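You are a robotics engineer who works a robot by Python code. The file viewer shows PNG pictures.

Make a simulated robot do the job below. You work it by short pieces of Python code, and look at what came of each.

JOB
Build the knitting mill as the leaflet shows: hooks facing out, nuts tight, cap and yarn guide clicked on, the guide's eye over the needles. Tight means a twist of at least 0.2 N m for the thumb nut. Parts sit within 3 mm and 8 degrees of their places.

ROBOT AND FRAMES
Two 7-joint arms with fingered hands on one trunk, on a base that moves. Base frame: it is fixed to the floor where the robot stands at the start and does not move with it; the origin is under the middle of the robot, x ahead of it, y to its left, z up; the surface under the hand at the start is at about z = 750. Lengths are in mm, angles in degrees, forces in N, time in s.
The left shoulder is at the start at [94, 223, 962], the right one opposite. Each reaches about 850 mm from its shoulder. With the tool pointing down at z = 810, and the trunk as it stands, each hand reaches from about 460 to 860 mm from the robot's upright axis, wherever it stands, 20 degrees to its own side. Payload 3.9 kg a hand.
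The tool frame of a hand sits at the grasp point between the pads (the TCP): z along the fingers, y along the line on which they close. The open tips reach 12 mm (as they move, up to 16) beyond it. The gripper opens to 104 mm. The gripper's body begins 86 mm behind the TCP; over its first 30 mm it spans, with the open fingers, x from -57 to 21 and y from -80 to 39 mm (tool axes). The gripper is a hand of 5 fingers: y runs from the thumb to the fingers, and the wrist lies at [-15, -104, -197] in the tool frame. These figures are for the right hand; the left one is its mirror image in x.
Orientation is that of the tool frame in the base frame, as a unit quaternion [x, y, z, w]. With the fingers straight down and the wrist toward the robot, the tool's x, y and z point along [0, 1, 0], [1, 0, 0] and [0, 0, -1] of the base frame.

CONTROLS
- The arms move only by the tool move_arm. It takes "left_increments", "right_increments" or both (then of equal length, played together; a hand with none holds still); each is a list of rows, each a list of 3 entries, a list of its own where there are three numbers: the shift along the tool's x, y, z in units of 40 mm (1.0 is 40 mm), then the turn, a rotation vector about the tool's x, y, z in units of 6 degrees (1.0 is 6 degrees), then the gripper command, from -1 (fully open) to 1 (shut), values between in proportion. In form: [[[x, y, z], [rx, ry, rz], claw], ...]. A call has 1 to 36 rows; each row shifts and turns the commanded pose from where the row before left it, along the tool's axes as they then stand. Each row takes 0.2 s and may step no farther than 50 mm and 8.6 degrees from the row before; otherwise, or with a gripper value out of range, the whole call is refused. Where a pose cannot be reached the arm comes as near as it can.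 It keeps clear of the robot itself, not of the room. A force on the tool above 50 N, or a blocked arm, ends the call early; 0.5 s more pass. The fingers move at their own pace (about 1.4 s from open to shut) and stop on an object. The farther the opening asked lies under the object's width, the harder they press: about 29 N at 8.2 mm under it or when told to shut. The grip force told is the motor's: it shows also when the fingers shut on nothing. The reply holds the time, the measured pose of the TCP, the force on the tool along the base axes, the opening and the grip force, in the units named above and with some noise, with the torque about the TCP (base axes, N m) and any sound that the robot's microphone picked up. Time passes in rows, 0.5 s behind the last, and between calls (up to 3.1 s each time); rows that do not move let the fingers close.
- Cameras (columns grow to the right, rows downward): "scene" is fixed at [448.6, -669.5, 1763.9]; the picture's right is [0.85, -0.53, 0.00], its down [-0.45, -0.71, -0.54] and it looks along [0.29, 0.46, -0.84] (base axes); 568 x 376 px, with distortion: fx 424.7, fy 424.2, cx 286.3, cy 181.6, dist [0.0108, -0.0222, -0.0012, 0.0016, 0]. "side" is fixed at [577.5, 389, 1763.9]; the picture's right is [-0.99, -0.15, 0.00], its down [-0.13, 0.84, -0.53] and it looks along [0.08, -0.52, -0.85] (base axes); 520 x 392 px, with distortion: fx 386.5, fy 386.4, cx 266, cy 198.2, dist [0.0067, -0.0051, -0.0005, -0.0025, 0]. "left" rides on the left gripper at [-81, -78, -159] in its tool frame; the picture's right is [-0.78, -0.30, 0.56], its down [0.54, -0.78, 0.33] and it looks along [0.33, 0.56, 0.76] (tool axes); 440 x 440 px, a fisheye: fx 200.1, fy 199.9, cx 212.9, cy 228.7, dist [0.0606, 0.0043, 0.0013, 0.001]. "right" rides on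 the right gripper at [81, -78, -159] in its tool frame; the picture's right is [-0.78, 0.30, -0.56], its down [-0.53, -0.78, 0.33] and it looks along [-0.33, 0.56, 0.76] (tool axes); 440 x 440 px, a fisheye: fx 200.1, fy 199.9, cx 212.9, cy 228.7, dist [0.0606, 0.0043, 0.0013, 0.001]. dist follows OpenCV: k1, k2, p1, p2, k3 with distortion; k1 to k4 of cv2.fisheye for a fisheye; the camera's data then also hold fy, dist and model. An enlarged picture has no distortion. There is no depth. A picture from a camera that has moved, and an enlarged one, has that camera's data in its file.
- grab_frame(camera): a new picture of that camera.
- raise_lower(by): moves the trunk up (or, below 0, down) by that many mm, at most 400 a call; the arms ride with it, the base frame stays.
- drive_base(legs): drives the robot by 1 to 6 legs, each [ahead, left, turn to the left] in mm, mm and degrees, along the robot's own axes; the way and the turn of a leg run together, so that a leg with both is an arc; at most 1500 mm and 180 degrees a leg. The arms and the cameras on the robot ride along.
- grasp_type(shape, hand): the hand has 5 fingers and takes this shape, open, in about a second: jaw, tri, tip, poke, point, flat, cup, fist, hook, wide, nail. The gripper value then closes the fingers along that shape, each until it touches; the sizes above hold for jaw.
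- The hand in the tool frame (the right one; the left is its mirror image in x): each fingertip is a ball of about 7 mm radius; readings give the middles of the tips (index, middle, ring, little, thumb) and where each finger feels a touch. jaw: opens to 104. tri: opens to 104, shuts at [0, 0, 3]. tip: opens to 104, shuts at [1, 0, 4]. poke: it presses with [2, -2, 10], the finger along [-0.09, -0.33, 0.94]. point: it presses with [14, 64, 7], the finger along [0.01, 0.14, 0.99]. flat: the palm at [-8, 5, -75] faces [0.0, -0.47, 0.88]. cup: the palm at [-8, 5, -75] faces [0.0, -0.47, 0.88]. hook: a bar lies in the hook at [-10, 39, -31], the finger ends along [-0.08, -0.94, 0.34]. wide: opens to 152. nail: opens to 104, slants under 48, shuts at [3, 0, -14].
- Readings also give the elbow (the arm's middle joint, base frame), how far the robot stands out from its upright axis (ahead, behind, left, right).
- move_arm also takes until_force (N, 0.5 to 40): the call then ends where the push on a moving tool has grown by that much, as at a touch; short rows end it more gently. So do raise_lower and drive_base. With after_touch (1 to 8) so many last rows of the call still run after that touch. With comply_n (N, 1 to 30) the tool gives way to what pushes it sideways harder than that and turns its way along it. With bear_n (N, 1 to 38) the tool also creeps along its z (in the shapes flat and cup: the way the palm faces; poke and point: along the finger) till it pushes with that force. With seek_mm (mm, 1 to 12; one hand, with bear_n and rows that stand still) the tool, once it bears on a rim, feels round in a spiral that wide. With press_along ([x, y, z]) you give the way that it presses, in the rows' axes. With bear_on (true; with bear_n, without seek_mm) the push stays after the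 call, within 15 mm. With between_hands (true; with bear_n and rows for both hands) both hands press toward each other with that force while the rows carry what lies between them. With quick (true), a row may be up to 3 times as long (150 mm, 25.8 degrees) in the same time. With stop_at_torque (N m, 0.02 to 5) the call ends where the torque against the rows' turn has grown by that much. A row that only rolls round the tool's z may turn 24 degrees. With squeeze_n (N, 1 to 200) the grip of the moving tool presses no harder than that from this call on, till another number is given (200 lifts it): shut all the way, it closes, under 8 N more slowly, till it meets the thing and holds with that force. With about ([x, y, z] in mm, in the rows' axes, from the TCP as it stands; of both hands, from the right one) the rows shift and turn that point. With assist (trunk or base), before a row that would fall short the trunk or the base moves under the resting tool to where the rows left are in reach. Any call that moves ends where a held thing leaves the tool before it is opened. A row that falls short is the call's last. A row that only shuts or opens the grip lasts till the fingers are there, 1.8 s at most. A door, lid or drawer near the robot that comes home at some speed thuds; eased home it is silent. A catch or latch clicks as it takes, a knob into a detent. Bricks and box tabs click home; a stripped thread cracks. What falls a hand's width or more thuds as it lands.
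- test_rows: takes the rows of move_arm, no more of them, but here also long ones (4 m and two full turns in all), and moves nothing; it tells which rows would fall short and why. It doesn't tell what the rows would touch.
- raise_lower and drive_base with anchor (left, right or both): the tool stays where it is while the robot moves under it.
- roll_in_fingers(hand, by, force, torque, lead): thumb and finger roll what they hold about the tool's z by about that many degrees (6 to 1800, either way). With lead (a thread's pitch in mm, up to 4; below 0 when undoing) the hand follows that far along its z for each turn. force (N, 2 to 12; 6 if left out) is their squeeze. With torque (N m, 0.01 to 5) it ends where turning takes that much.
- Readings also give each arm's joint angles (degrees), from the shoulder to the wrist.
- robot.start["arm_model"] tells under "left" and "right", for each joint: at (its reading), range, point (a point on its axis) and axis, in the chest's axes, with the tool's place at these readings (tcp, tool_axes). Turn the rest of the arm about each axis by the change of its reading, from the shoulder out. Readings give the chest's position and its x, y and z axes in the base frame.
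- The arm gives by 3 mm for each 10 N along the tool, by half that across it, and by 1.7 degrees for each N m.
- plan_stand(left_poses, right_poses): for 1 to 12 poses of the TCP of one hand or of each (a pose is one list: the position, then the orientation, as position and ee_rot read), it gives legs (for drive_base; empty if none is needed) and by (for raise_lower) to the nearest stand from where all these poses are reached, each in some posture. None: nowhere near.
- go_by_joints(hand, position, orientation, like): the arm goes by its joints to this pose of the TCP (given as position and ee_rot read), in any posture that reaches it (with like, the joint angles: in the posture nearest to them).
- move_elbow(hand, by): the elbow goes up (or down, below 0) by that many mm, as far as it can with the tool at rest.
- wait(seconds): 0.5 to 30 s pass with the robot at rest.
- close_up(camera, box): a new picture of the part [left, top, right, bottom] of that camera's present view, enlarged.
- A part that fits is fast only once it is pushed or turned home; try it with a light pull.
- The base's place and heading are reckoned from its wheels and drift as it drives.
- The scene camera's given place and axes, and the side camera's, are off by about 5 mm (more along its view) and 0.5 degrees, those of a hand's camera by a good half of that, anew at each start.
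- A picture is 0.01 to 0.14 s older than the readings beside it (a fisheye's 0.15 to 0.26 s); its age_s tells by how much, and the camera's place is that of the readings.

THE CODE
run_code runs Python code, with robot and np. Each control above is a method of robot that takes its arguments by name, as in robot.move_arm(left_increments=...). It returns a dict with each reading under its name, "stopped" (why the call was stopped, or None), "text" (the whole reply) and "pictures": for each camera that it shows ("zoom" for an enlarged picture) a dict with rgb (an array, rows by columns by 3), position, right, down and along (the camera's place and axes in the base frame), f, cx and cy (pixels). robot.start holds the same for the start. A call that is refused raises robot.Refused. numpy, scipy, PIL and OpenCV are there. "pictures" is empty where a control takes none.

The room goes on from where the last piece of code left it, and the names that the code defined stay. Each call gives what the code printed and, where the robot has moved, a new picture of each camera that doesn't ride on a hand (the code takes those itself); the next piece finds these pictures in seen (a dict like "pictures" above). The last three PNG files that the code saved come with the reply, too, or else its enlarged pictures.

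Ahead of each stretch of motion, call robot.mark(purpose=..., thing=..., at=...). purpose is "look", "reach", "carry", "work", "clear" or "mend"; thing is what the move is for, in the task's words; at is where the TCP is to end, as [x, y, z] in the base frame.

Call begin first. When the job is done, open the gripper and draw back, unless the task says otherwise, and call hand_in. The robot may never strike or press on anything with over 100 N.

Request:
begin()

```text
The code runs in /workdir/runs/start0.
time: 0.0
left_position: [527.6, 199.9, 1054.5]
left_ee_rot: [0.707, 0.708, 0.0, -0.001]
left_wrist_force: [-0.3, 0.2, 0.3]
left_wrist_torque: [-0.03, 0.06, 0.01]
left_gripper_width: 103.5
left_finger_force: 0.1
left_shape: jaw
left_fingertips: [[-5.0, 58.1, 2.7], [11.0, 58.1, 4.3], [27.8, 60.4, 0.3], [42.2, 57.3, -18.9], [0.1, -58.6, 1.6]]
left_joint angles: [122.0, 39.3, -51.8, 99.4, 75.6, -115.3, 51.1]
left_elbow: [344.1, 419.5, 1041.5]
right_position: [414.6, -217.6, 1078.0]
right_ee_rot: [0.707, 0.707, 0.0, 0.0]
right_wrist_force: [-0.5, 0.6, -1.3]
right_wrist_torque: [0.04, 0.03, -0.01]
right_gripper_width: 103.5
right_finger_force: 0.0
right_shape: jaw
right_fingertips: [[6.1, 57.2, 2.3], [-10.6, 58.5, 4.2], [-28.3, 59.2, 0.0], [-43.3, 56.7, -19.1], [0.1, -59.1, 2.0]]
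right_joint angles: [139.7, 50.8, -60.1, 113.0, 98.0, -115.3, 63.3]
right_elbow: [276.3, -464.0, 1089.9]
trunk travel left (down, up): [-100.0, 291.0]
robot x, y, heading: [-2.1, -0.1, 0.0]
stands out: [604.0, 446.0, 498.0, 542.0]
chest position: [57.8, 0.5, 972.8]
chest axes: [[0.9546, 0.0001, -0.2978], [0.0, 1.0, 0.0002], [0.2978, -0.0002, 0.9546]]
at 0 s; pictures: scene, side
```

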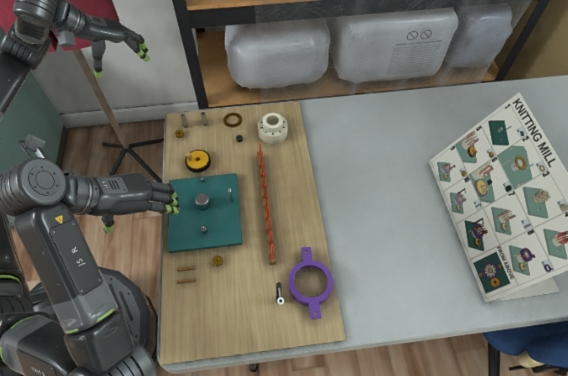

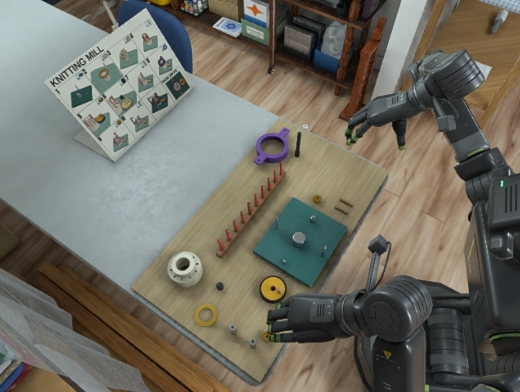

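```python
from PIL import Image
import cv2, json
def save(p,name,scale=1):
    im=Image.fromarray(np.asarray(p['rgb']).astype(np.uint8))
    if scale!=1: im=im.resize((int(im.width*scale),int(im.height*scale)),Image.LANCZOS)
    im.save(name)
r=robot.close_up(camera='scene',box=[420,85,568,310]); p=r['pictures']['zoom']; print(p['rgb'].shape, {k:v for k,v in p.items() if k!='rgb'}); save(p,'a.png')
r=robot.close_up(camera='side',box=[40,5,200,165]); p=r['pictures']['zoom']; print(p['rgb'].shape); save(p,'b.png')
print(robot.start.keys())
print(robot.start['arm_model'])
```

```text
(377, 568, 3) {'position': array([ 448.6, -669.5, 1763.9]), 'right': array([ 0.8478, -0.5303,  0.    ]), 'down': array([-0.4471, -0.7147, -0.5379]), 'along': array([ 0.2853,  0.4561, -0.843 ]), 'f': 710.3, 'cx': 67.9, 'cy': 161.1, 'age_s': 0.126}
(392, 520, 3)
dict_keys(['stopped', 'text', 'time', 'left_position', 'left_ee_rot', 'left_wrist_force', 'left_wrist_torque', 'left_gripper_width', 'left_finger_force', 'left_shape', 'left_fingertips', 'left_joint angles', 'left_elbow', 'right_position', 'right_ee_rot', 'right_wrist_force', 'right_wrist_torque', 'right_gripper_width', 'right_finger_force', 'right_shape', 'right_fingertips', 'right_joint angles', 'right_elbow', 'trunk travel left (down, up)', 'robot x, y, heading', 'stands out', 'chest position', 'chest axes', 'pictures', 'arm_model'])
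{'left': {'at': [122.04, 39.34, -51.77, 99.37, 75.55, -115.32, 51.06], 'range': [[-66.0, 170.0], [-23.0, 147.0], [-147.0, 147.0], [2.0, 144.0], [-164.0, 164.0], [-115.0, 115.0], [-172.0, 172.0]], 'point': [[37.4, 153.7, 0.1], [37.4, 223.2, 0.1], [101.8, 285.5, 40.5], [253.7, 418.8, 150.8], [265.4, 361.3, 230.3], [262.1, 216.9, 376.6], [306.8, 216.9, 344.6]], 'axis': [[-0.0001, -1.0, 0.0002], [-0.5327, 0.0002, 0.8463], [-0.6546, -0.6339, -0.4118], [0.7504, -0.4788, -0.4558], [0.016, 0.7025, -0.7115], [-0.4527, -0.6294, -0.6316], [-0.8127, -0.0001, 0.5827]], 'slides': [False, False, False, False, False, False, False], 'tcp': [420.6, 201.9, 219.5], 'tool_axes': [[-0.0008, 1.0, -0.0009], [0.9544, 0.001, 0.2984], [0.2984, -0.0006, -0.9544]]}, 'right': {'at': [139.68, 50.8, -60.14, 113.01, 98.04, -115.28, 63.25], 'range': [[-66.0, 170.0], [-23.0, 147.0], [-147.0, 147.0], [2.0, 144.0], [-164.0, 164.0], [-115.0, 115.0], [-172.0, 172.0]], 'point': [[37.4, -153.4, 0.1], [37.4, -222.9, 0.1], [77.5, -299.0, 47.6], [172.0, -465.7, 175.1], [169.3, -397.6, 246.6], [146.6, -231.5, 365.7], [191.3, -231.5, 333.7]], 'axis': [[-0.0001, -1.0, 0.0002], [0.7641, -0.0002, -0.6451], [0.4077, -0.7749, 0.4831], [-0.9116, -0.3145, 0.2648], [-0.1104, 0.8076, 0.5793], [0.5197, -0.45, 0.7263], [0.8132, -0.0002, -0.582]], 'slides': [False, False, False, False, False, False, False], 'tcp': [305.3, -216.6, 208.7], 'tool_axes': [[0.0001, 1.0, -0.0002], [0.9542, -0.0001, 0.2992], [0.2992, -0.0002, -0.9542]]}}
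at 0 s; pictures: a.png, b.png
```

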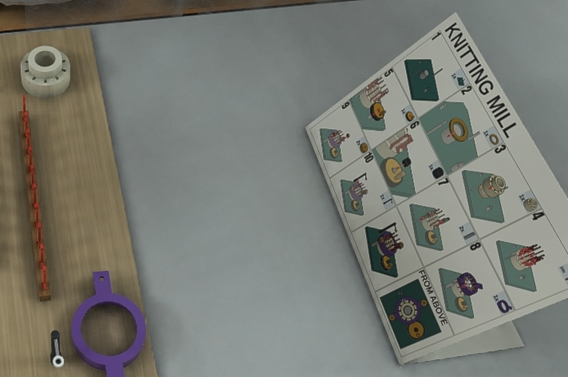

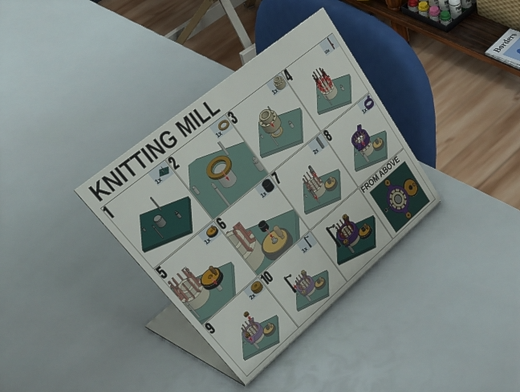

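```python
def cam_of(p): return {k:(np.array(v) if k in('position','right','down','along') else v) for k,v in p.items() if k!='rgb'}
def proj(p,X):
    X=np.atleast_2d(np.array(X,float))-np.array(p['position'])
    x=X@np.array(p['right']); y=X@np.array(p['down']); z=X@np.array(p['along'])
    if 'dist' in p and p.get('dist') is not None:
        K=np.array([[p['f'],0,p['cx']],[0,p.get('fy',p['f']),p['cy']],[0,0,1]])
        P=np.stack([x,y,z],1).reshape(-1,1,3)
        if 'fish' in str(p.get('model','')):
            uv,_=cv2.fisheye.projectPoints(P,np.zeros(3),np.zeros(3),K,np.array(p['dist'],float))
        else:
            uv,_=cv2.projectPoints(P,np.zeros(3),np.zeros(3),K,np.array(p['dist'],float))
        return uv.reshape(-1,2)
    return np.stack([p['cx']+p['f']*x/z,p['cy']+p['f']*y/z],1)
def ray(p,u,v):
    if 'dist' in p and p.get('dist') is not None:
        K=np.array([[p['f'],0,p['cx']],[0,p.get('fy',p['f']),p['cy']],[0,0,1]])
        q=np.array([[[u,v]]],float)
        if 'fish' in str(p.get('model','')): n=cv2.fisheye.undistortPoints(q,K,np.array(p['dist'],float))[0,0]
        else: n=cv2.undistortPoints(q,K,np.array(p['dist'],float))[0,0]
    else: n=[(u-p['cx'])/p['f'],(v-p['cy'])/p['f']]
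    d=n[0]*np.array(p['right'])+n[1]*np.array(p['down'])+np.array(p['along'])
    return np.array(p['position'],float),d/np.linalg.norm(d)
def onz(p,u,v,z):
    o,d=ray(p,u,v); return o+d*(z-o[2])/d[2]
def tri(*obs):
    A=np.zeros((3,3));b=np.zeros(3);R=[]
    for p,u,v in obs:
        o,d=ray(p,u,v); M=np.eye(3)-np.outer(d,d); A+=M;b+=M@o;R.append((o,M))
    X=np.linalg.solve(A,b)
    return X,[round(float(np.linalg.norm(M@(X-o))),2) for o,M in R]
S0=robot.start['pictures']
print({k:v for k,v in S0['scene'].items() if k!='rgb'})
zs=robot.close_up(camera='scene',box=[420,85,568,310])['pictures']['zoom']
zd=robot.close_up(camera='side',box=[40,5,200,165])['pictures']['zoom']
cs=[(456,12),(305,128),(401,364)]; cd=[(73,190),(246,385),(441,201)]
C=[]
for a,b in zip(cs,cd):
    X,e=tri((zs,*a),(zd,*b)); print(X,e); C.append(X)
```

```text
{'position': array([ 448.6, -669.5, 1763.9]), 'right': array([ 0.8478, -0.5303,  0.    ]), 'down': array([-0.4471, -0.7147, -0.5379]), 'along': array([ 0.2853,  0.4561, -0.843 ]), 'f': 424.7, 'cx': 286.3, 'cy': 181.6, 'fy': 424.2, 'dist': array([ 0.0108, -0.0222, -0.0012,  0.0016,  0.    ]), 'model': 'radial', 'age_s': 0.126}
[1315.90829259 -344.28957973 1014.30639291] [1.59, 1.59]
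[1177.47509982 -283.9182495   754.83862613] [1.7, 1.7]
[1012.0366147  -666.20011172  752.47134036] [0.04, 0.04]
at 0 s; pictures: 004_zoom.png, 005_zoom.png
```

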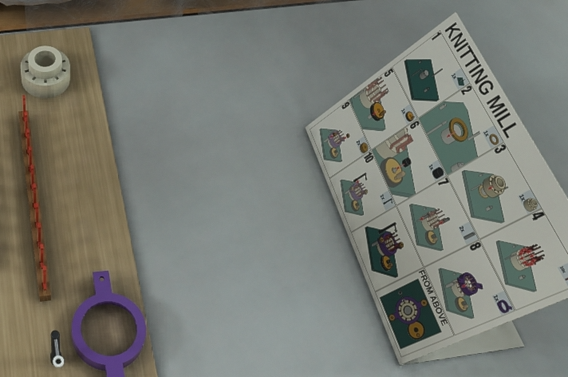

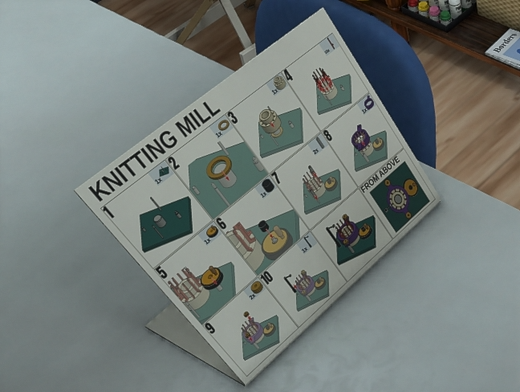

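```python
TL,BL,BR=C
ex=BR-BL; ey=BL-TL
print(np.linalg.norm(ex),np.linalg.norm(ey))
def rect(cam,O,ax,ay,W,H,n=2,zoom=6):
    # rectified view of parallelogram O+ s*ax + t*ay
    P0=S0[cam]; h,w=P0['rgb'].shape[:2]
    corners=proj(P0,[O,O+ax,O+ay,O+ax+ay]); lo=corners.min(0);hi=corners.max(0)
    bw,bh=w/zoom,h/zoom
    s,t=np.meshgrid((np.arange(W)+.5)/W,(np.arange(H)+.5)/H)
    X=O+s.reshape(-1,1)*ax+t.reshape(-1,1)*ay
    acc=np.zeros((H,W,3));wt=np.zeros((H,W))
    nx=int(np.ceil((hi[0]-lo[0])/(bw*0.9)));ny=int(np.ceil((hi[1]-lo[1])/(bh*0.9)))
    for i in range(nx):
      for j in range(ny):
        cx=lo[0]+(i+.5)*(hi[0]-lo[0])/nx; cy=lo[1]+(j+.5)*(hi[1]-lo[1])/ny
        l=np.clip(cx-bw/2,0,w-bw);tp=np.clip(cy-bh/2,0,h-bh)
        for k in range(n):
            z=robot.close_up(camera=cam,box=[float(l),float(tp),float(l+bw),float(tp+bh)])['pictures']['zoom']
            uv=proj(z,X).reshape(H,W,2).astype(np.float32)
            im=cv2.remap(z['rgb'].astype(np.float32),uv[...,0],uv[...,1],cv2.INTER_CUBIC)
            m=(uv[...,0]>2)&(uv[...,0]<w-3)&(uv[...,1]>2)&(uv[...,1]<h-3)
            acc+=im*m[...,None];wt+=m
    return np.clip(acc/np.maximum(wt,1)[...,None],0,255).astype(np.uint8)
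L1=rect('scene',TL,ex,ey,1680,1200); Image.fromarray(L1).save('a.png')
L2=rect('side',TL,ex,ey,1680,1200); Image.fromarray(L2).save('b.png')
```

```text
416.55121963553887 300.2198667082443
at 0 s; pictures: a.png, b.png
```

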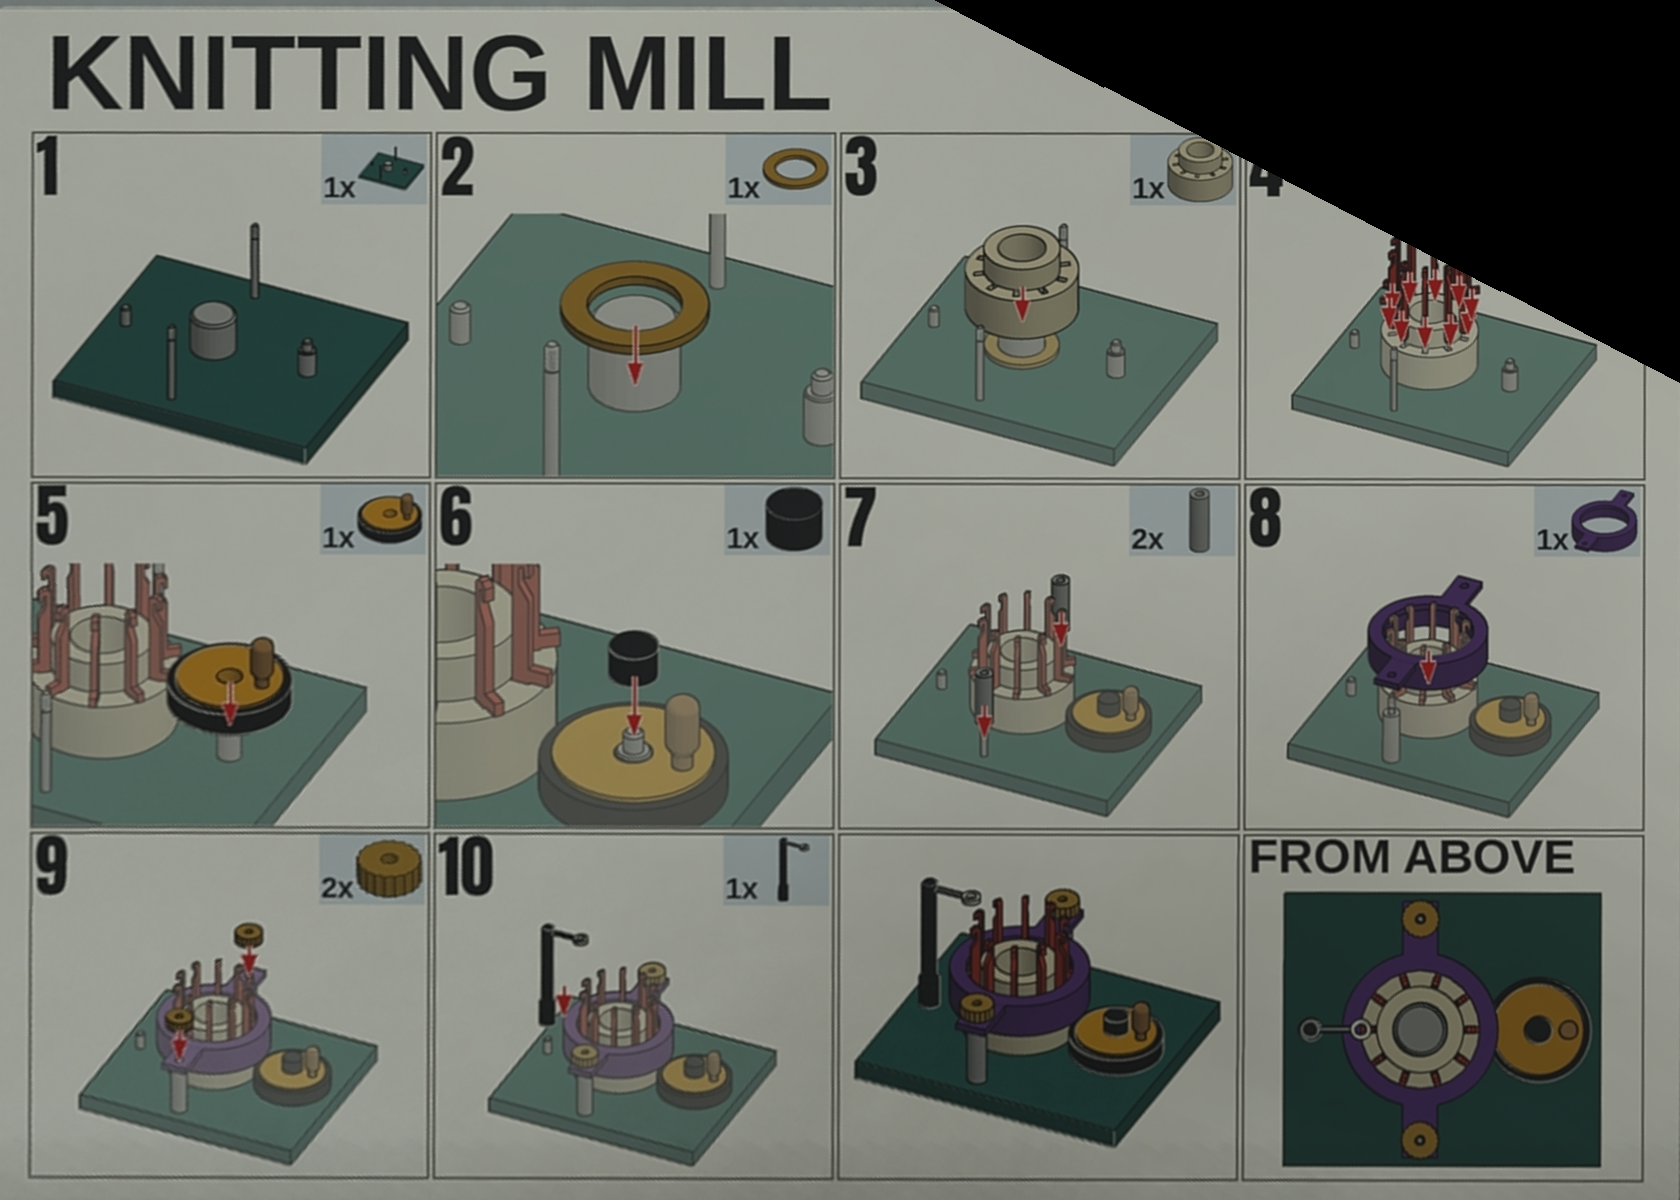

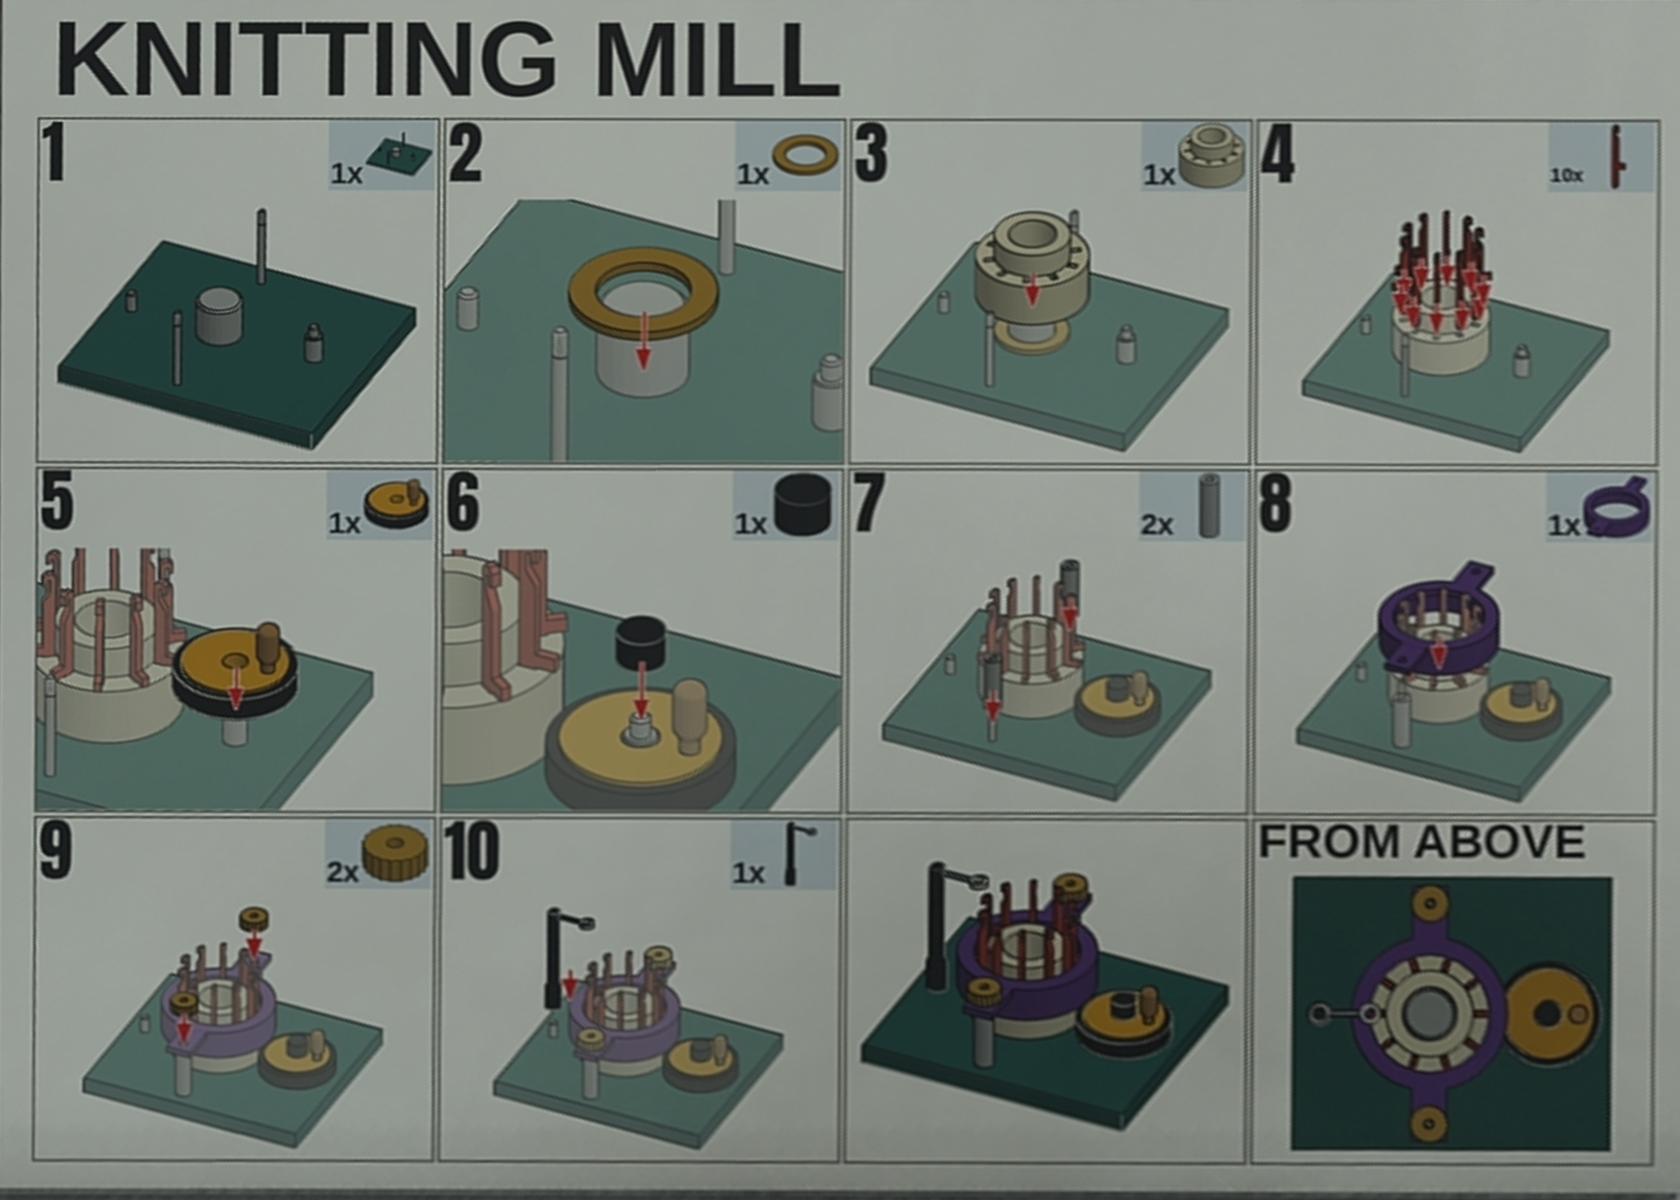

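```python
def mosaic(cam,box,zoom=6,n=2):
    # undistorted virtual camera of box at given zoom
    P0=S0[cam]; h,w=P0['rgb'].shape[:2]
    l,t,r,b=box
    W=int((r-l)*zoom);H=int((b-t)*zoom)
    V=dict(position=P0['position'],right=P0['right'],down=P0['down'],along=P0['along'],f=P0['f']*zoom,cx=(P0['cx']-l)*zoom,cy=(P0['cy']-t)*zoom)
    bw,bh=w/6,h/6
    nx=int(np.ceil((r-l)/(bw*0.88)));ny=int(np.ceil((b-t)/(bh*0.88)))
    acc=np.zeros((H,W,3),np.float32);wt=np.zeros((H,W),np.float32)
    uu,vv=np.meshgrid(np.arange(W,dtype=np.float32),np.arange(H,dtype=np.float32))
    for i in range(nx):
      for j in range(ny):
        cx=l+(i+.5)*(r-l)/nx; cy=t+(j+.5)*(b-t)/ny
        L=np.clip(cx-bw/2,0,w-bw);T=np.clip(cy-bh/2,0,h-bh)
        for k in range(n):
            z=robot.close_up(camera=cam,box=[float(L),float(T),float(L+bw),float(T+bh)])['pictures']['zoom']
            assert np.allclose(z['along'],P0['along'],atol=1e-3)
            mu=((uu-V['cx'])/V['f']*z['f']+z['cx']).astype(np.float32); mv=((vv-V['cy'])/V['f']*z['f']+z['cy']).astype(np.float32)
            im=cv2.remap(z['rgb'].astype(np.float32),mu,mv,cv2.INTER_CUBIC)
            m=(mu>2)&(mu<z['rgb'].shape[1]-3)&(mv>2)&(mv<z['rgb'].shape[0]-3)
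            acc+=im*m[...,None];wt+=m
    V['rgb']=np.clip(acc/np.maximum(wt,1)[...,None],0,255).astype(np.uint8)
    return V
M1=mosaic('scene',[150,95,350,335]); save(M1,'a.png')
M2=mosaic('side',[150,110,370,365]); save(M2,'b.png')
```

```text
at 0 s; pictures: a.png, b.png
```

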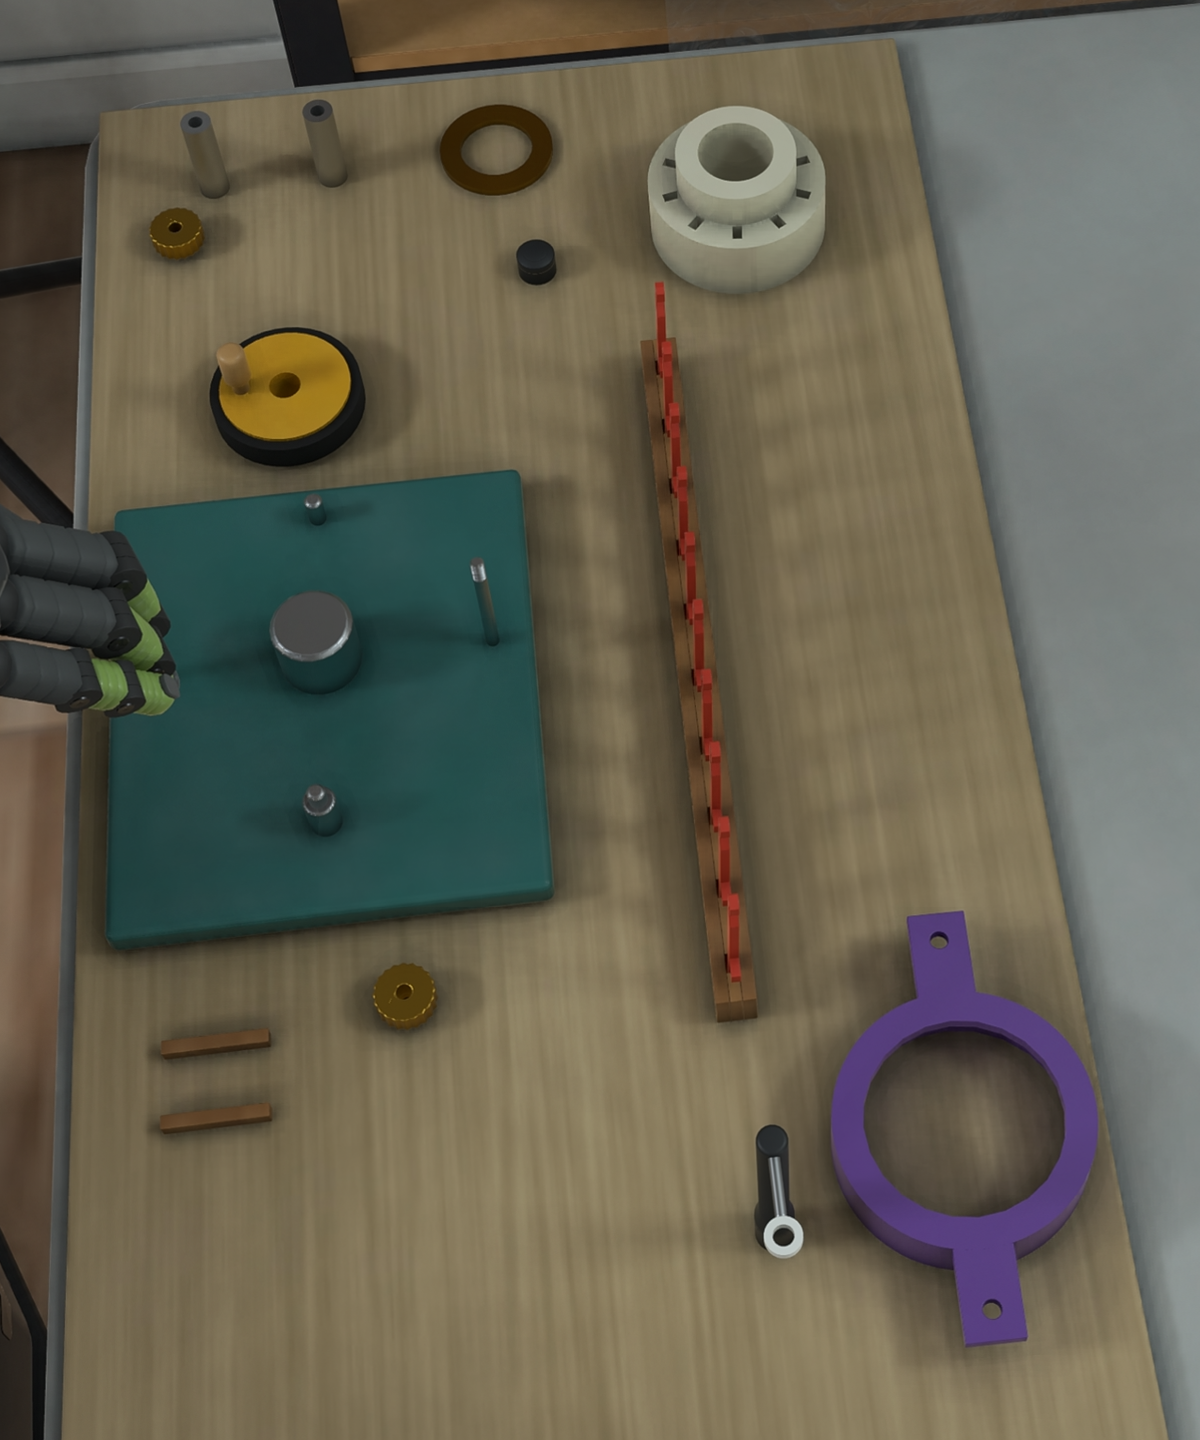

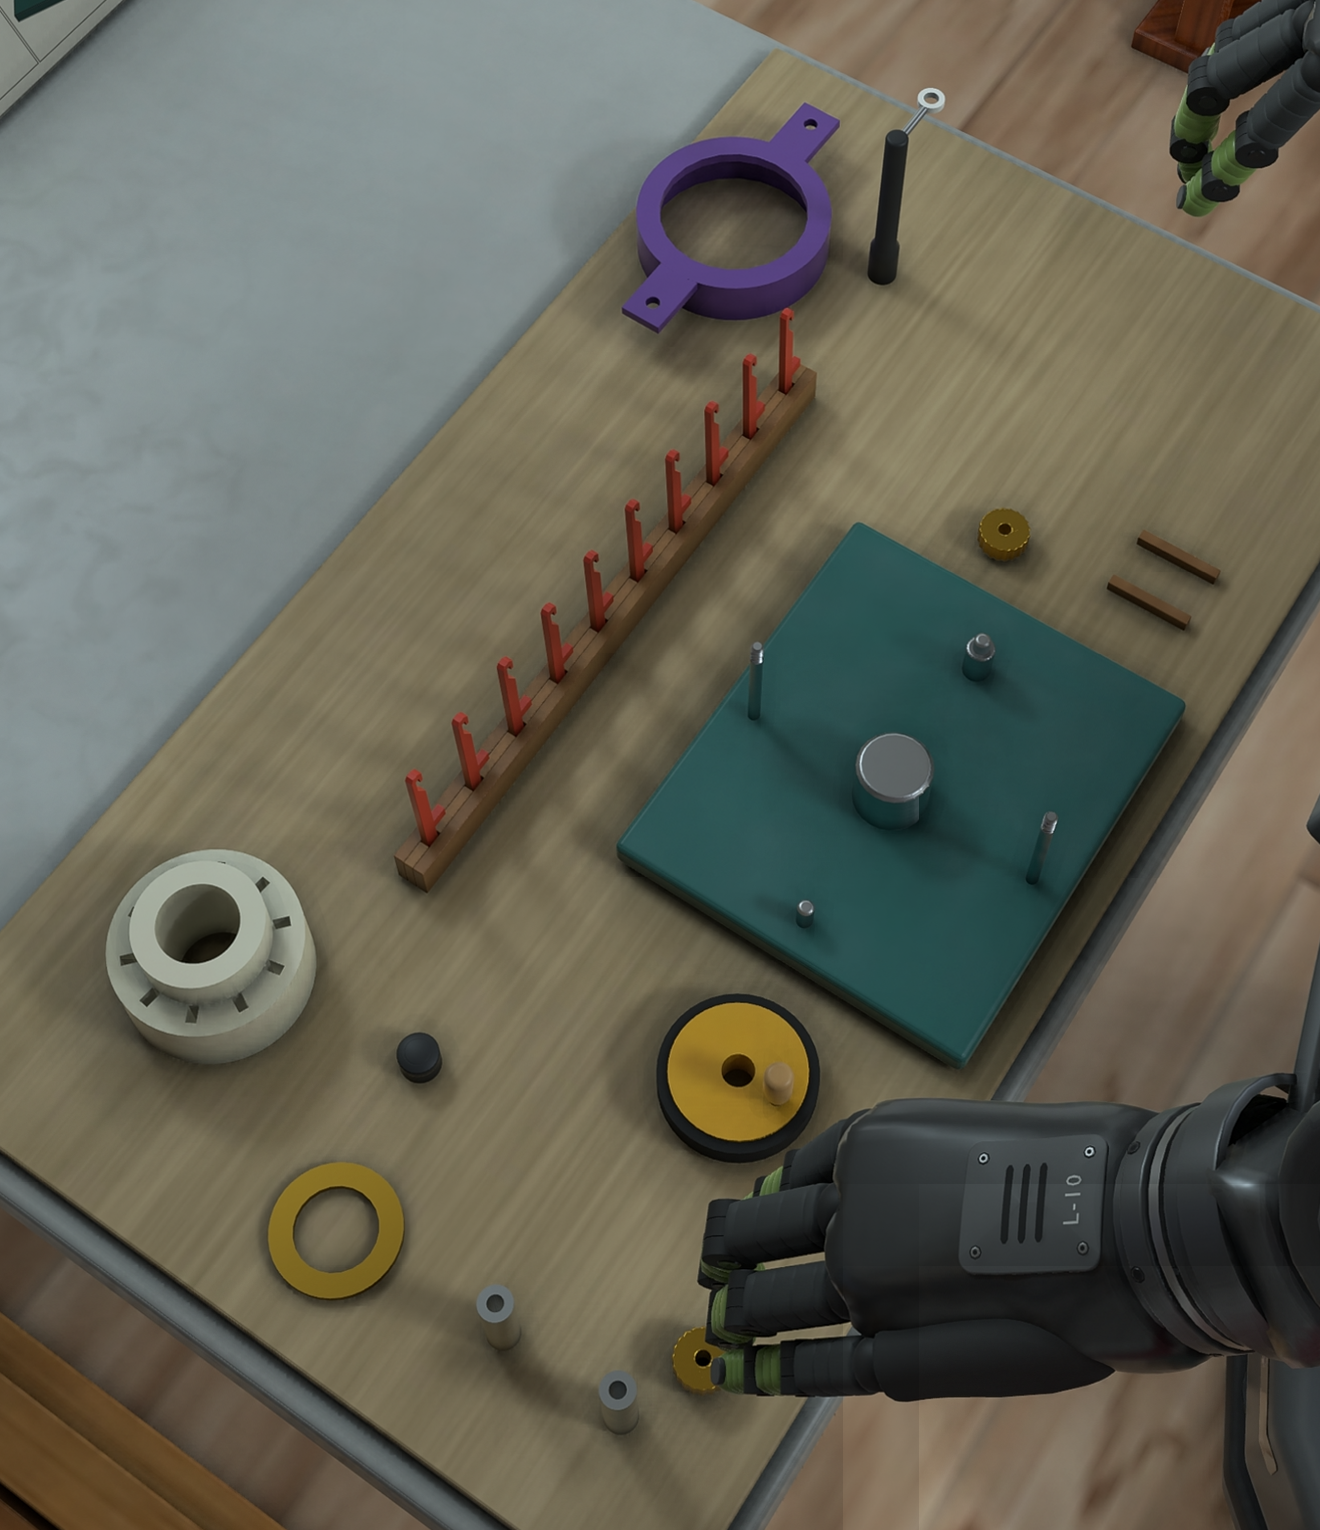

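```python
pts={
'hubtop':((312,624),(894,766)),
'stud1top':((477,562),(757,646)),
'stud1bot':((492,641),(754,715)),
'axletop':((316,791),(982,639)),
'posttop':((313,501),(806,906)),
'nutR':((404,991),(1005,528)),
'nutL':((175,227),(703,1358)),
'sp1':((195,122),(618,1389)),
'sp2':((317,110),(495,1303)),
'washer':((496.5,147),(336,1229)),
'cap':((536,254),(419,1051)),
'cyltop':((735.5,151),(197.5,923)),
'wheelhole':((285,385),(738,1070)),
'handle':((230,353),(779,1075)),
'ringh1':((939,940),(653,302)),
'ringh2':((992,1309),(811,124)),
'guidetop':((772,1139),(897,138)),
'eye':((783,1236),(931,98)),
'b_c1':((518,471),(618,851)),
'b_c2':((552,888),(858,522)),
'b_c3':((108,938),(1186,705)),
'b_c4':((116,512),(962,1063)),
'n0':((659,285),(414,775)),
'n9':((733,899),(787,312)),
'boardc':((895,40),(-20,1140)),
}
PT={}
for k,(a,b) in pts.items():
    X,e=tri((M1,*a),(M2,*b)); PT[k]=X; print(k,X.round(1),e)
```

```text
hubtop [558.8 -82.  808.6] [1.24, 1.24]
stud1top [ 627.2 -114.   845. ] [1.24, 1.24]
stud1bot [ 626.8 -113.5  777.8] [1.54, 1.54]
axletop [ 525.1 -154.9  807.2] [1.33, 1.33]
posttop [589.6 -14.5 793.4] [1.46, 1.46]
nutR [ 517.9 -239.   774. ] [1.12, 1.12]
nutL [605.6 180.9 775. ] [1.63, 1.63]
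sp1 [635.7 205.3 811.4] [1.61, 1.61]
sp2 [690.1 180.6 811.5] [1.56, 1.56]
washer [768.8 150.7 764.9] [1.56, 1.56]
cap [749.4  71.6 774.3] [1.31, 1.31]
cyltop [849.3  44.2 817.1] [1.41, 1.41]
wheelhole [609.   60.4 780.6] [1.51, 1.51]
handle [590.7  69.3 809. ] [1.46, 1.46]
ringh1 [ 713.8 -341.5  787.3] [1.16, 1.16]
ringh2 [ 647.8 -477.5  786.6] [0.95, 0.95]
guidetop [ 597.7 -401.5  869.6] [0.83, 0.83]
eye [ 583.2 -432.9  867.3] [1.08, 1.08]
b_c1 [680.1 -36.5 773.3] [0.61, 0.61]
b_c2 [ 591.5 -231.   774.3] [0.79, 0.79]
b_c3 [ 423.8 -152.8  774.3] [1.0, 1.0]
b_c4 [512.6  40.3 775.3] [1.54, 1.54]
n0 [766.4 -27.  845.3] [1.01, 1.01]
n9 [ 639.5 -303.4  843.8] [0.98, 0.98]
boardc [968.7 123.6 736.1] [24.67, 24.67]
at 0 s; pictures: none, as the robot has not moved
```

```python
gl=robot.grab_frame(camera='left'); gr=robot.grab_frame(camera='right')
print(gl['text']); print(gl.keys())
HL0=gl['pictures']['left']; HR0=gr['pictures']['right']
print(cam_of(HL0)); print(cam_of(HR0))
save(HL0,'a.png',2); save(HR0,'b.png',2)
print([m for m in dir(robot) if not m.startswith('_')])
```

```text
taken
dict_keys(['stopped', 'text', 'taken', 'pictures'])
{'position': array([ 448.9,  120.5, 1215.4]), 'right': array([-0.2975, -0.7761, -0.5561]), 'down': array([-0.7777,  0.5349, -0.3304]), 'along': array([ 0.5538,  0.3341, -0.7627]), 'f': 200.1, 'cx': 212.9, 'cy': 228.7, 'fy': 199.9, 'dist': array([0.0606, 0.0043, 0.0013, 0.001 ]), 'model': 'fisheye', 'age_s': 0.24}
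{'position': array([ 336.6, -136.3, 1238.7]), 'right': array([ 0.2947, -0.7758,  0.5578]), 'down': array([-0.7775, -0.5341, -0.332 ]), 'along': array([ 0.5555, -0.3359, -0.7606]), 'f': 200.1, 'cx': 212.9, 'cy': 228.7, 'fy': 199.9, 'dist': array([0.0606, 0.0043, 0.0013, 0.001 ]), 'model': 'fisheye', 'age_s': 0.22}
['Refused', 'start']
at 0 s; pictures: a.png, b.png
```

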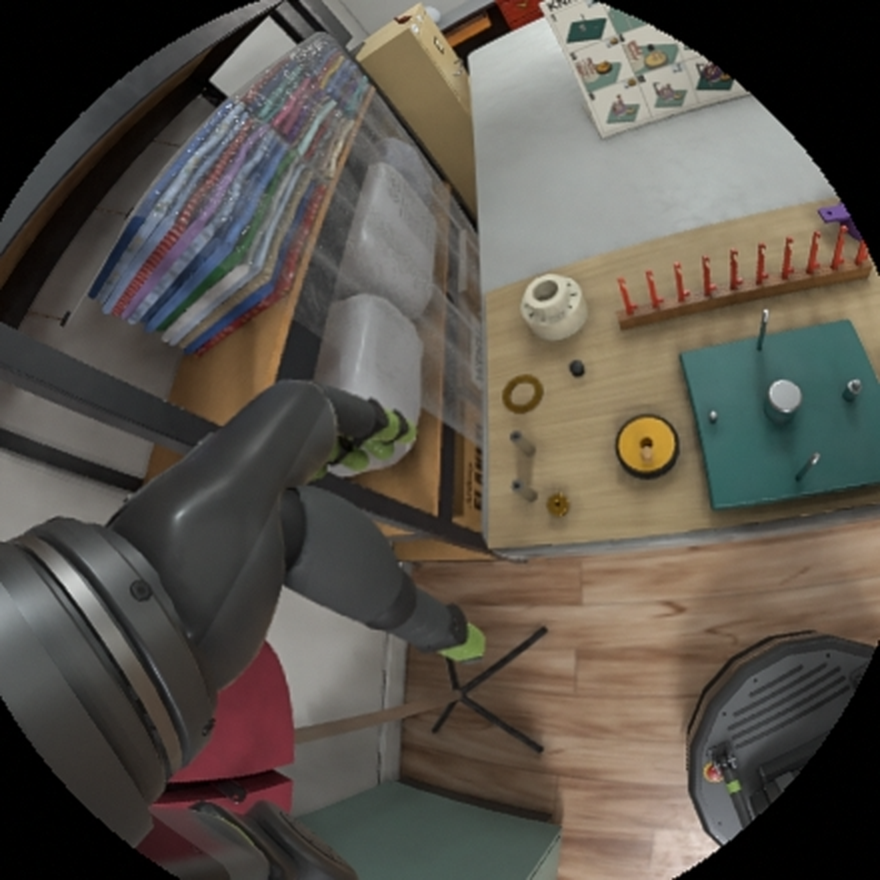

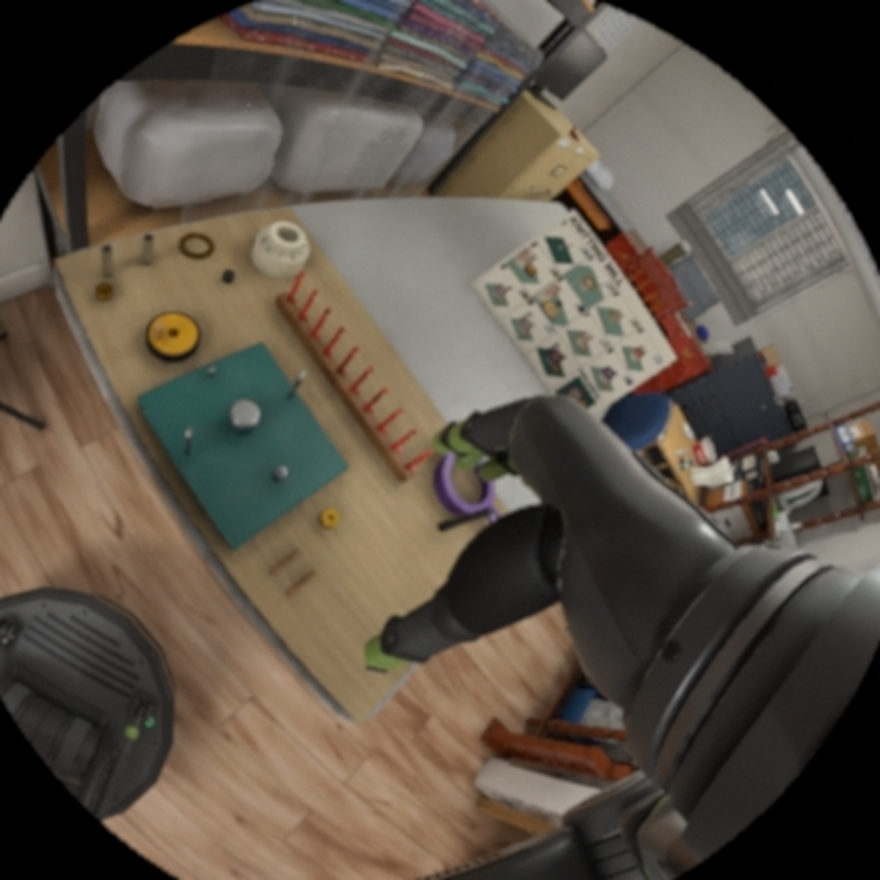

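```python
def zoom(cam,box,n=1):
    acc=None
    for k in range(n):
        z=robot.close_up(camera=cam,box=[float(b) for b in box])['pictures']['zoom']
        acc=z['rgb'].astype(np.float32) if acc is None else acc+z['rgb']
    z=dict(z); z['rgb']=(acc/n).astype(np.uint8); return z
z1=zoom('left',[330,100,403,173],2); print(cam_of(z1)); save(z1,'a.png',2)
z2=zoom('left',[250,120,323,193],2); print(cam_of(z2)); save(z2,'b.png',2)
z3=zoom('left',[350,150,430,245],2); print(cam_of(z3)); save(z3,'c.png',2)
```

```text
{'position': array([ 448.9,  120.5, 1215.4]), 'right': array([-0.2975, -0.7761, -0.5561]), 'down': array([-0.7777,  0.5349, -0.3304]), 'along': array([ 0.5538,  0.3341, -0.7627]), 'f': 528.7, 'cx': -350.0, 'cy': 570.6, 'age_s': 0.24}
{'position': array([ 448.9,  120.5, 1215.4]), 'right': array([-0.2975, -0.7761, -0.5561]), 'down': array([-0.7777,  0.5349, -0.3304]), 'along': array([ 0.5538,  0.3341, -0.7627]), 'f': 936.8, 'cx': -177.1, 'cy': 609.6, 'age_s': 0.24}
{'position': array([ 448.9,  120.5, 1215.4]), 'right': array([-0.2975, -0.7761, -0.5561]), 'down': array([-0.7777,  0.5349, -0.3304]), 'along': array([ 0.5538,  0.3341, -0.7627]), 'f': 473.9, 'cx': -373.8, 'cy': 338.8, 'age_s': 0.24}
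at 0 s; pictures: a.png, b.png, c.png
```

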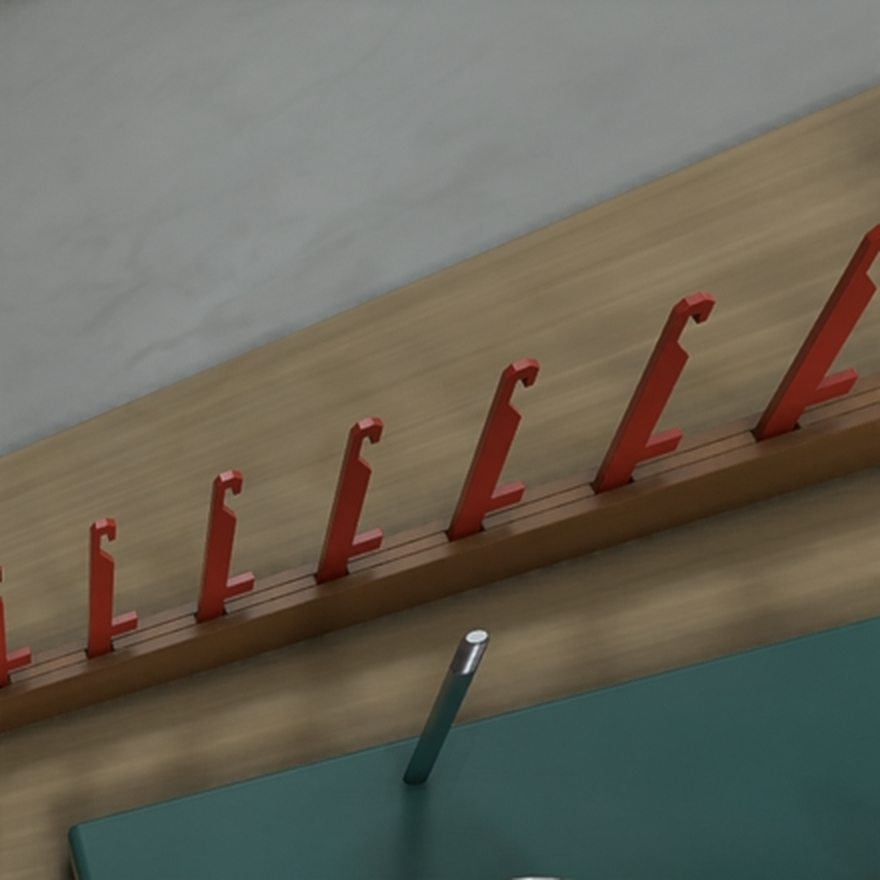

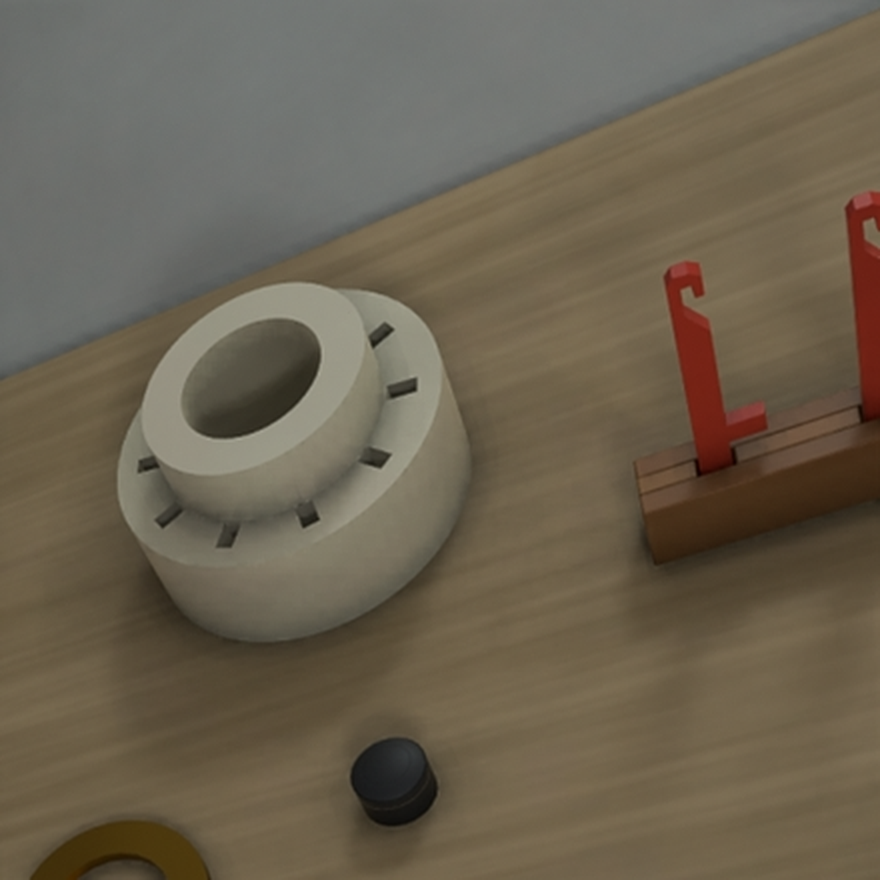

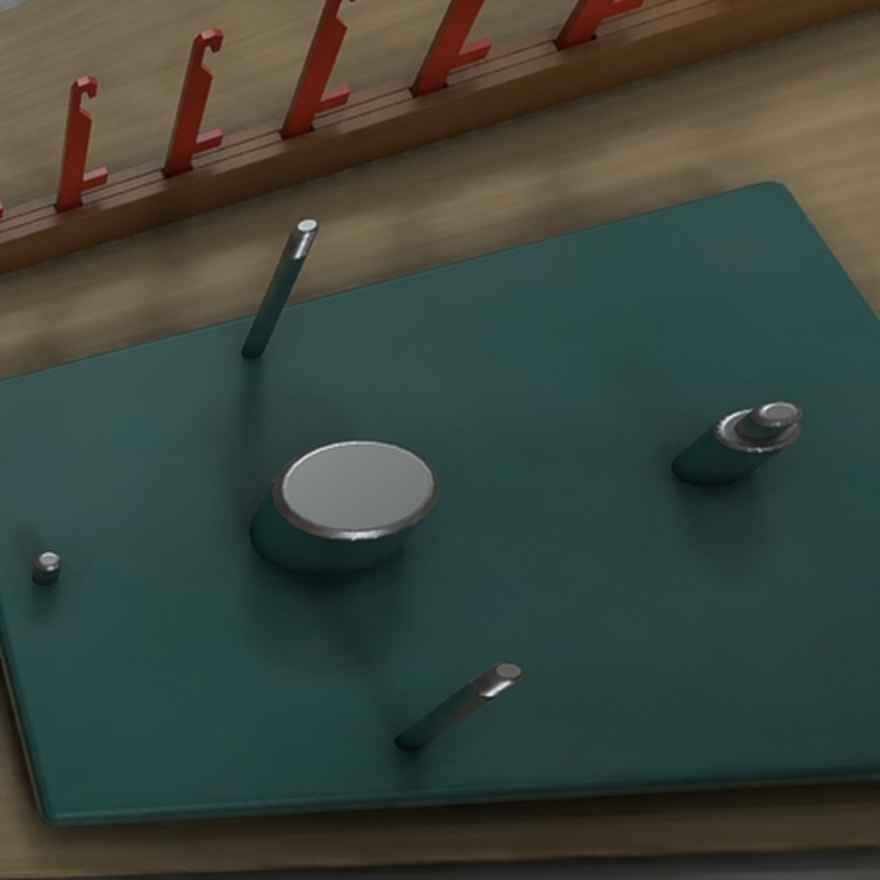

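```python
from scipy.spatial.transform import Rotation as Rot
from scipy.optimize import least_squares
from scipy.ndimage import map_coordinates, gaussian_filter
from PIL import ImageDraw
np.set_printoptions(precision=2,suppress=True,linewidth=160)
for i in range(4):
    g=robot.grab_frame(camera='left'); p=g['pictures']['left']; print(p['position'],np.round(p['right'],4).tolist(),np.round(p['along'],4).tolist(), g['taken'] if i==0 else '')
r=robot.test_rows(left_increments=[[[0,0,0],[0,0,0],-1]]); print(r['text'], r.keys())
def aimed(cam,X,size,px=600,n=1,P0=None,up=(0,0,1)):
    """virtual upright pinhole view of a size-mm field round X, from the camera's enlargements (nominal calibration)"""
    X=np.array(X,float)
    if P0 is None: P0=S0[cam] if cam in('scene','side') else robot.grab_frame(camera=cam)['pictures'][cam]
    h,w=P0['rgb'].shape[:2]
    o=np.array(P0['position'],float); a=X-o; D=np.linalg.norm(a); a/=D
    rt=np.cross(a,np.array(up,float)); rt/=np.linalg.norm(rt); dn=np.cross(a,rt)
    V=dict(position=o,right=rt,down=dn,along=a,f=px*D/size,cx=(px-1)/2,cy=(px-1)/2,cam=cam)
    cs=[X+rt*sx*size/2+dn*sy*size/2 for sx in(-1,0,1) for sy in(-1,0,1)]
    uv=proj(P0,cs); lo=np.maximum(uv.min(0)-1,0); hi=np.minimum(uv.max(0)+1,[w,h])
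    z=zoom(cam,[lo[0],lo[1],hi[0],hi[1]],n)
    V['position']=np.array(z['position'],float)
    Rz=np.array([z['right'],z['down'],z['along']]); Rv=np.array([rt,dn,a])
    Kz=np.array([[z['f'],0,z['cx']],[0,z['f'],z['cy']],[0,0,1]]); Kv=np.array([[V['f'],0,V['cx']],[0,V['f'],V['cy']],[0,0,1]])
    Hm=Kz@Rz@Rv.T@np.linalg.inv(Kv)
    V['rgb']=cv2.warpPerspective(z['rgb'],Hm,(px,px),flags=cv2.INTER_CUBIC|cv2.WARP_INVERSE_MAP)
    V['R0']=Rz
    return V
def sheet(ims,name,cols=None):
    ims=[i['rgb'] if isinstance(i,dict) else np.asarray(i) for i in ims]
    cols=cols or len(ims); h=max(i.shape[0] for i in ims); w=max(i.shape[1] for i in ims)
    rows=(len(ims)+cols-1)//cols; o=np.zeros((rows*h,cols*w,3),np.uint8)
    for k,i in enumerate(ims): o[(k//cols)*h:(k//cols)*h+i.shape[0],(k%cols)*w:(k%cols)*w+i.shape[1]]=i
    Image.fromarray(o).save(name)
sheet([aimed(c,PT['washer'],90,450,2) for c in('scene','side','left','right')],'a.png')
rc=(PT['ringh1']+PT['ringh2'])/2-[0,0,10]
sheet([aimed(c,rc,190,600,2) for c in('scene','side','right')],'b.png')
def leaf(x0,y0,x1,y1,cam='scene',s=2.5,n=4):
    return rect(cam,TL+ex*x0/1680+ey*y0/1200,ex*(x1-x0)/1680,ey*(y1-y0)/1200,int((x1-x0)*s),int((y1-y0)*s),n)
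sheet([leaf(1340,490,1640,790),leaf(1280,880,1610,1180)],'c.png')
```

```text
[ 448.9  120.5 1215.4] [-0.2975, -0.7761, -0.5561] [0.5538, 0.3341, -0.7627] 
[ 448.9  120.5 1215.4] [-0.2975, -0.7761, -0.5561] [0.5538, 0.3341, -0.7627] 
[ 448.9  120.5 1215.4] [-0.2975, -0.7761, -0.5561] [0.5538, 0.3341, -0.7627] 
[ 448.9  120.5 1215.4] [-0.2975, -0.7761, -0.5561] [0.5538, 0.3341, -0.7627] 
every row is in reach
left fingertips at the last pose, as now bent (base frame): [[585.0, 196.0, 1053.0], [586.0, 213.0, 1052.0], [587.0, 230.0, 1056.0], [584.0, 245.0, 1075.0], [468.0, 202.0, 1054.0]] dict_keys(['stopped', 'text', 'every row is in reach', 'left fingertips at the last pose, as now bent (base frame)', 'pictures'])
at 0 s; pictures: scene, side, a.png, b.png, c.png
```

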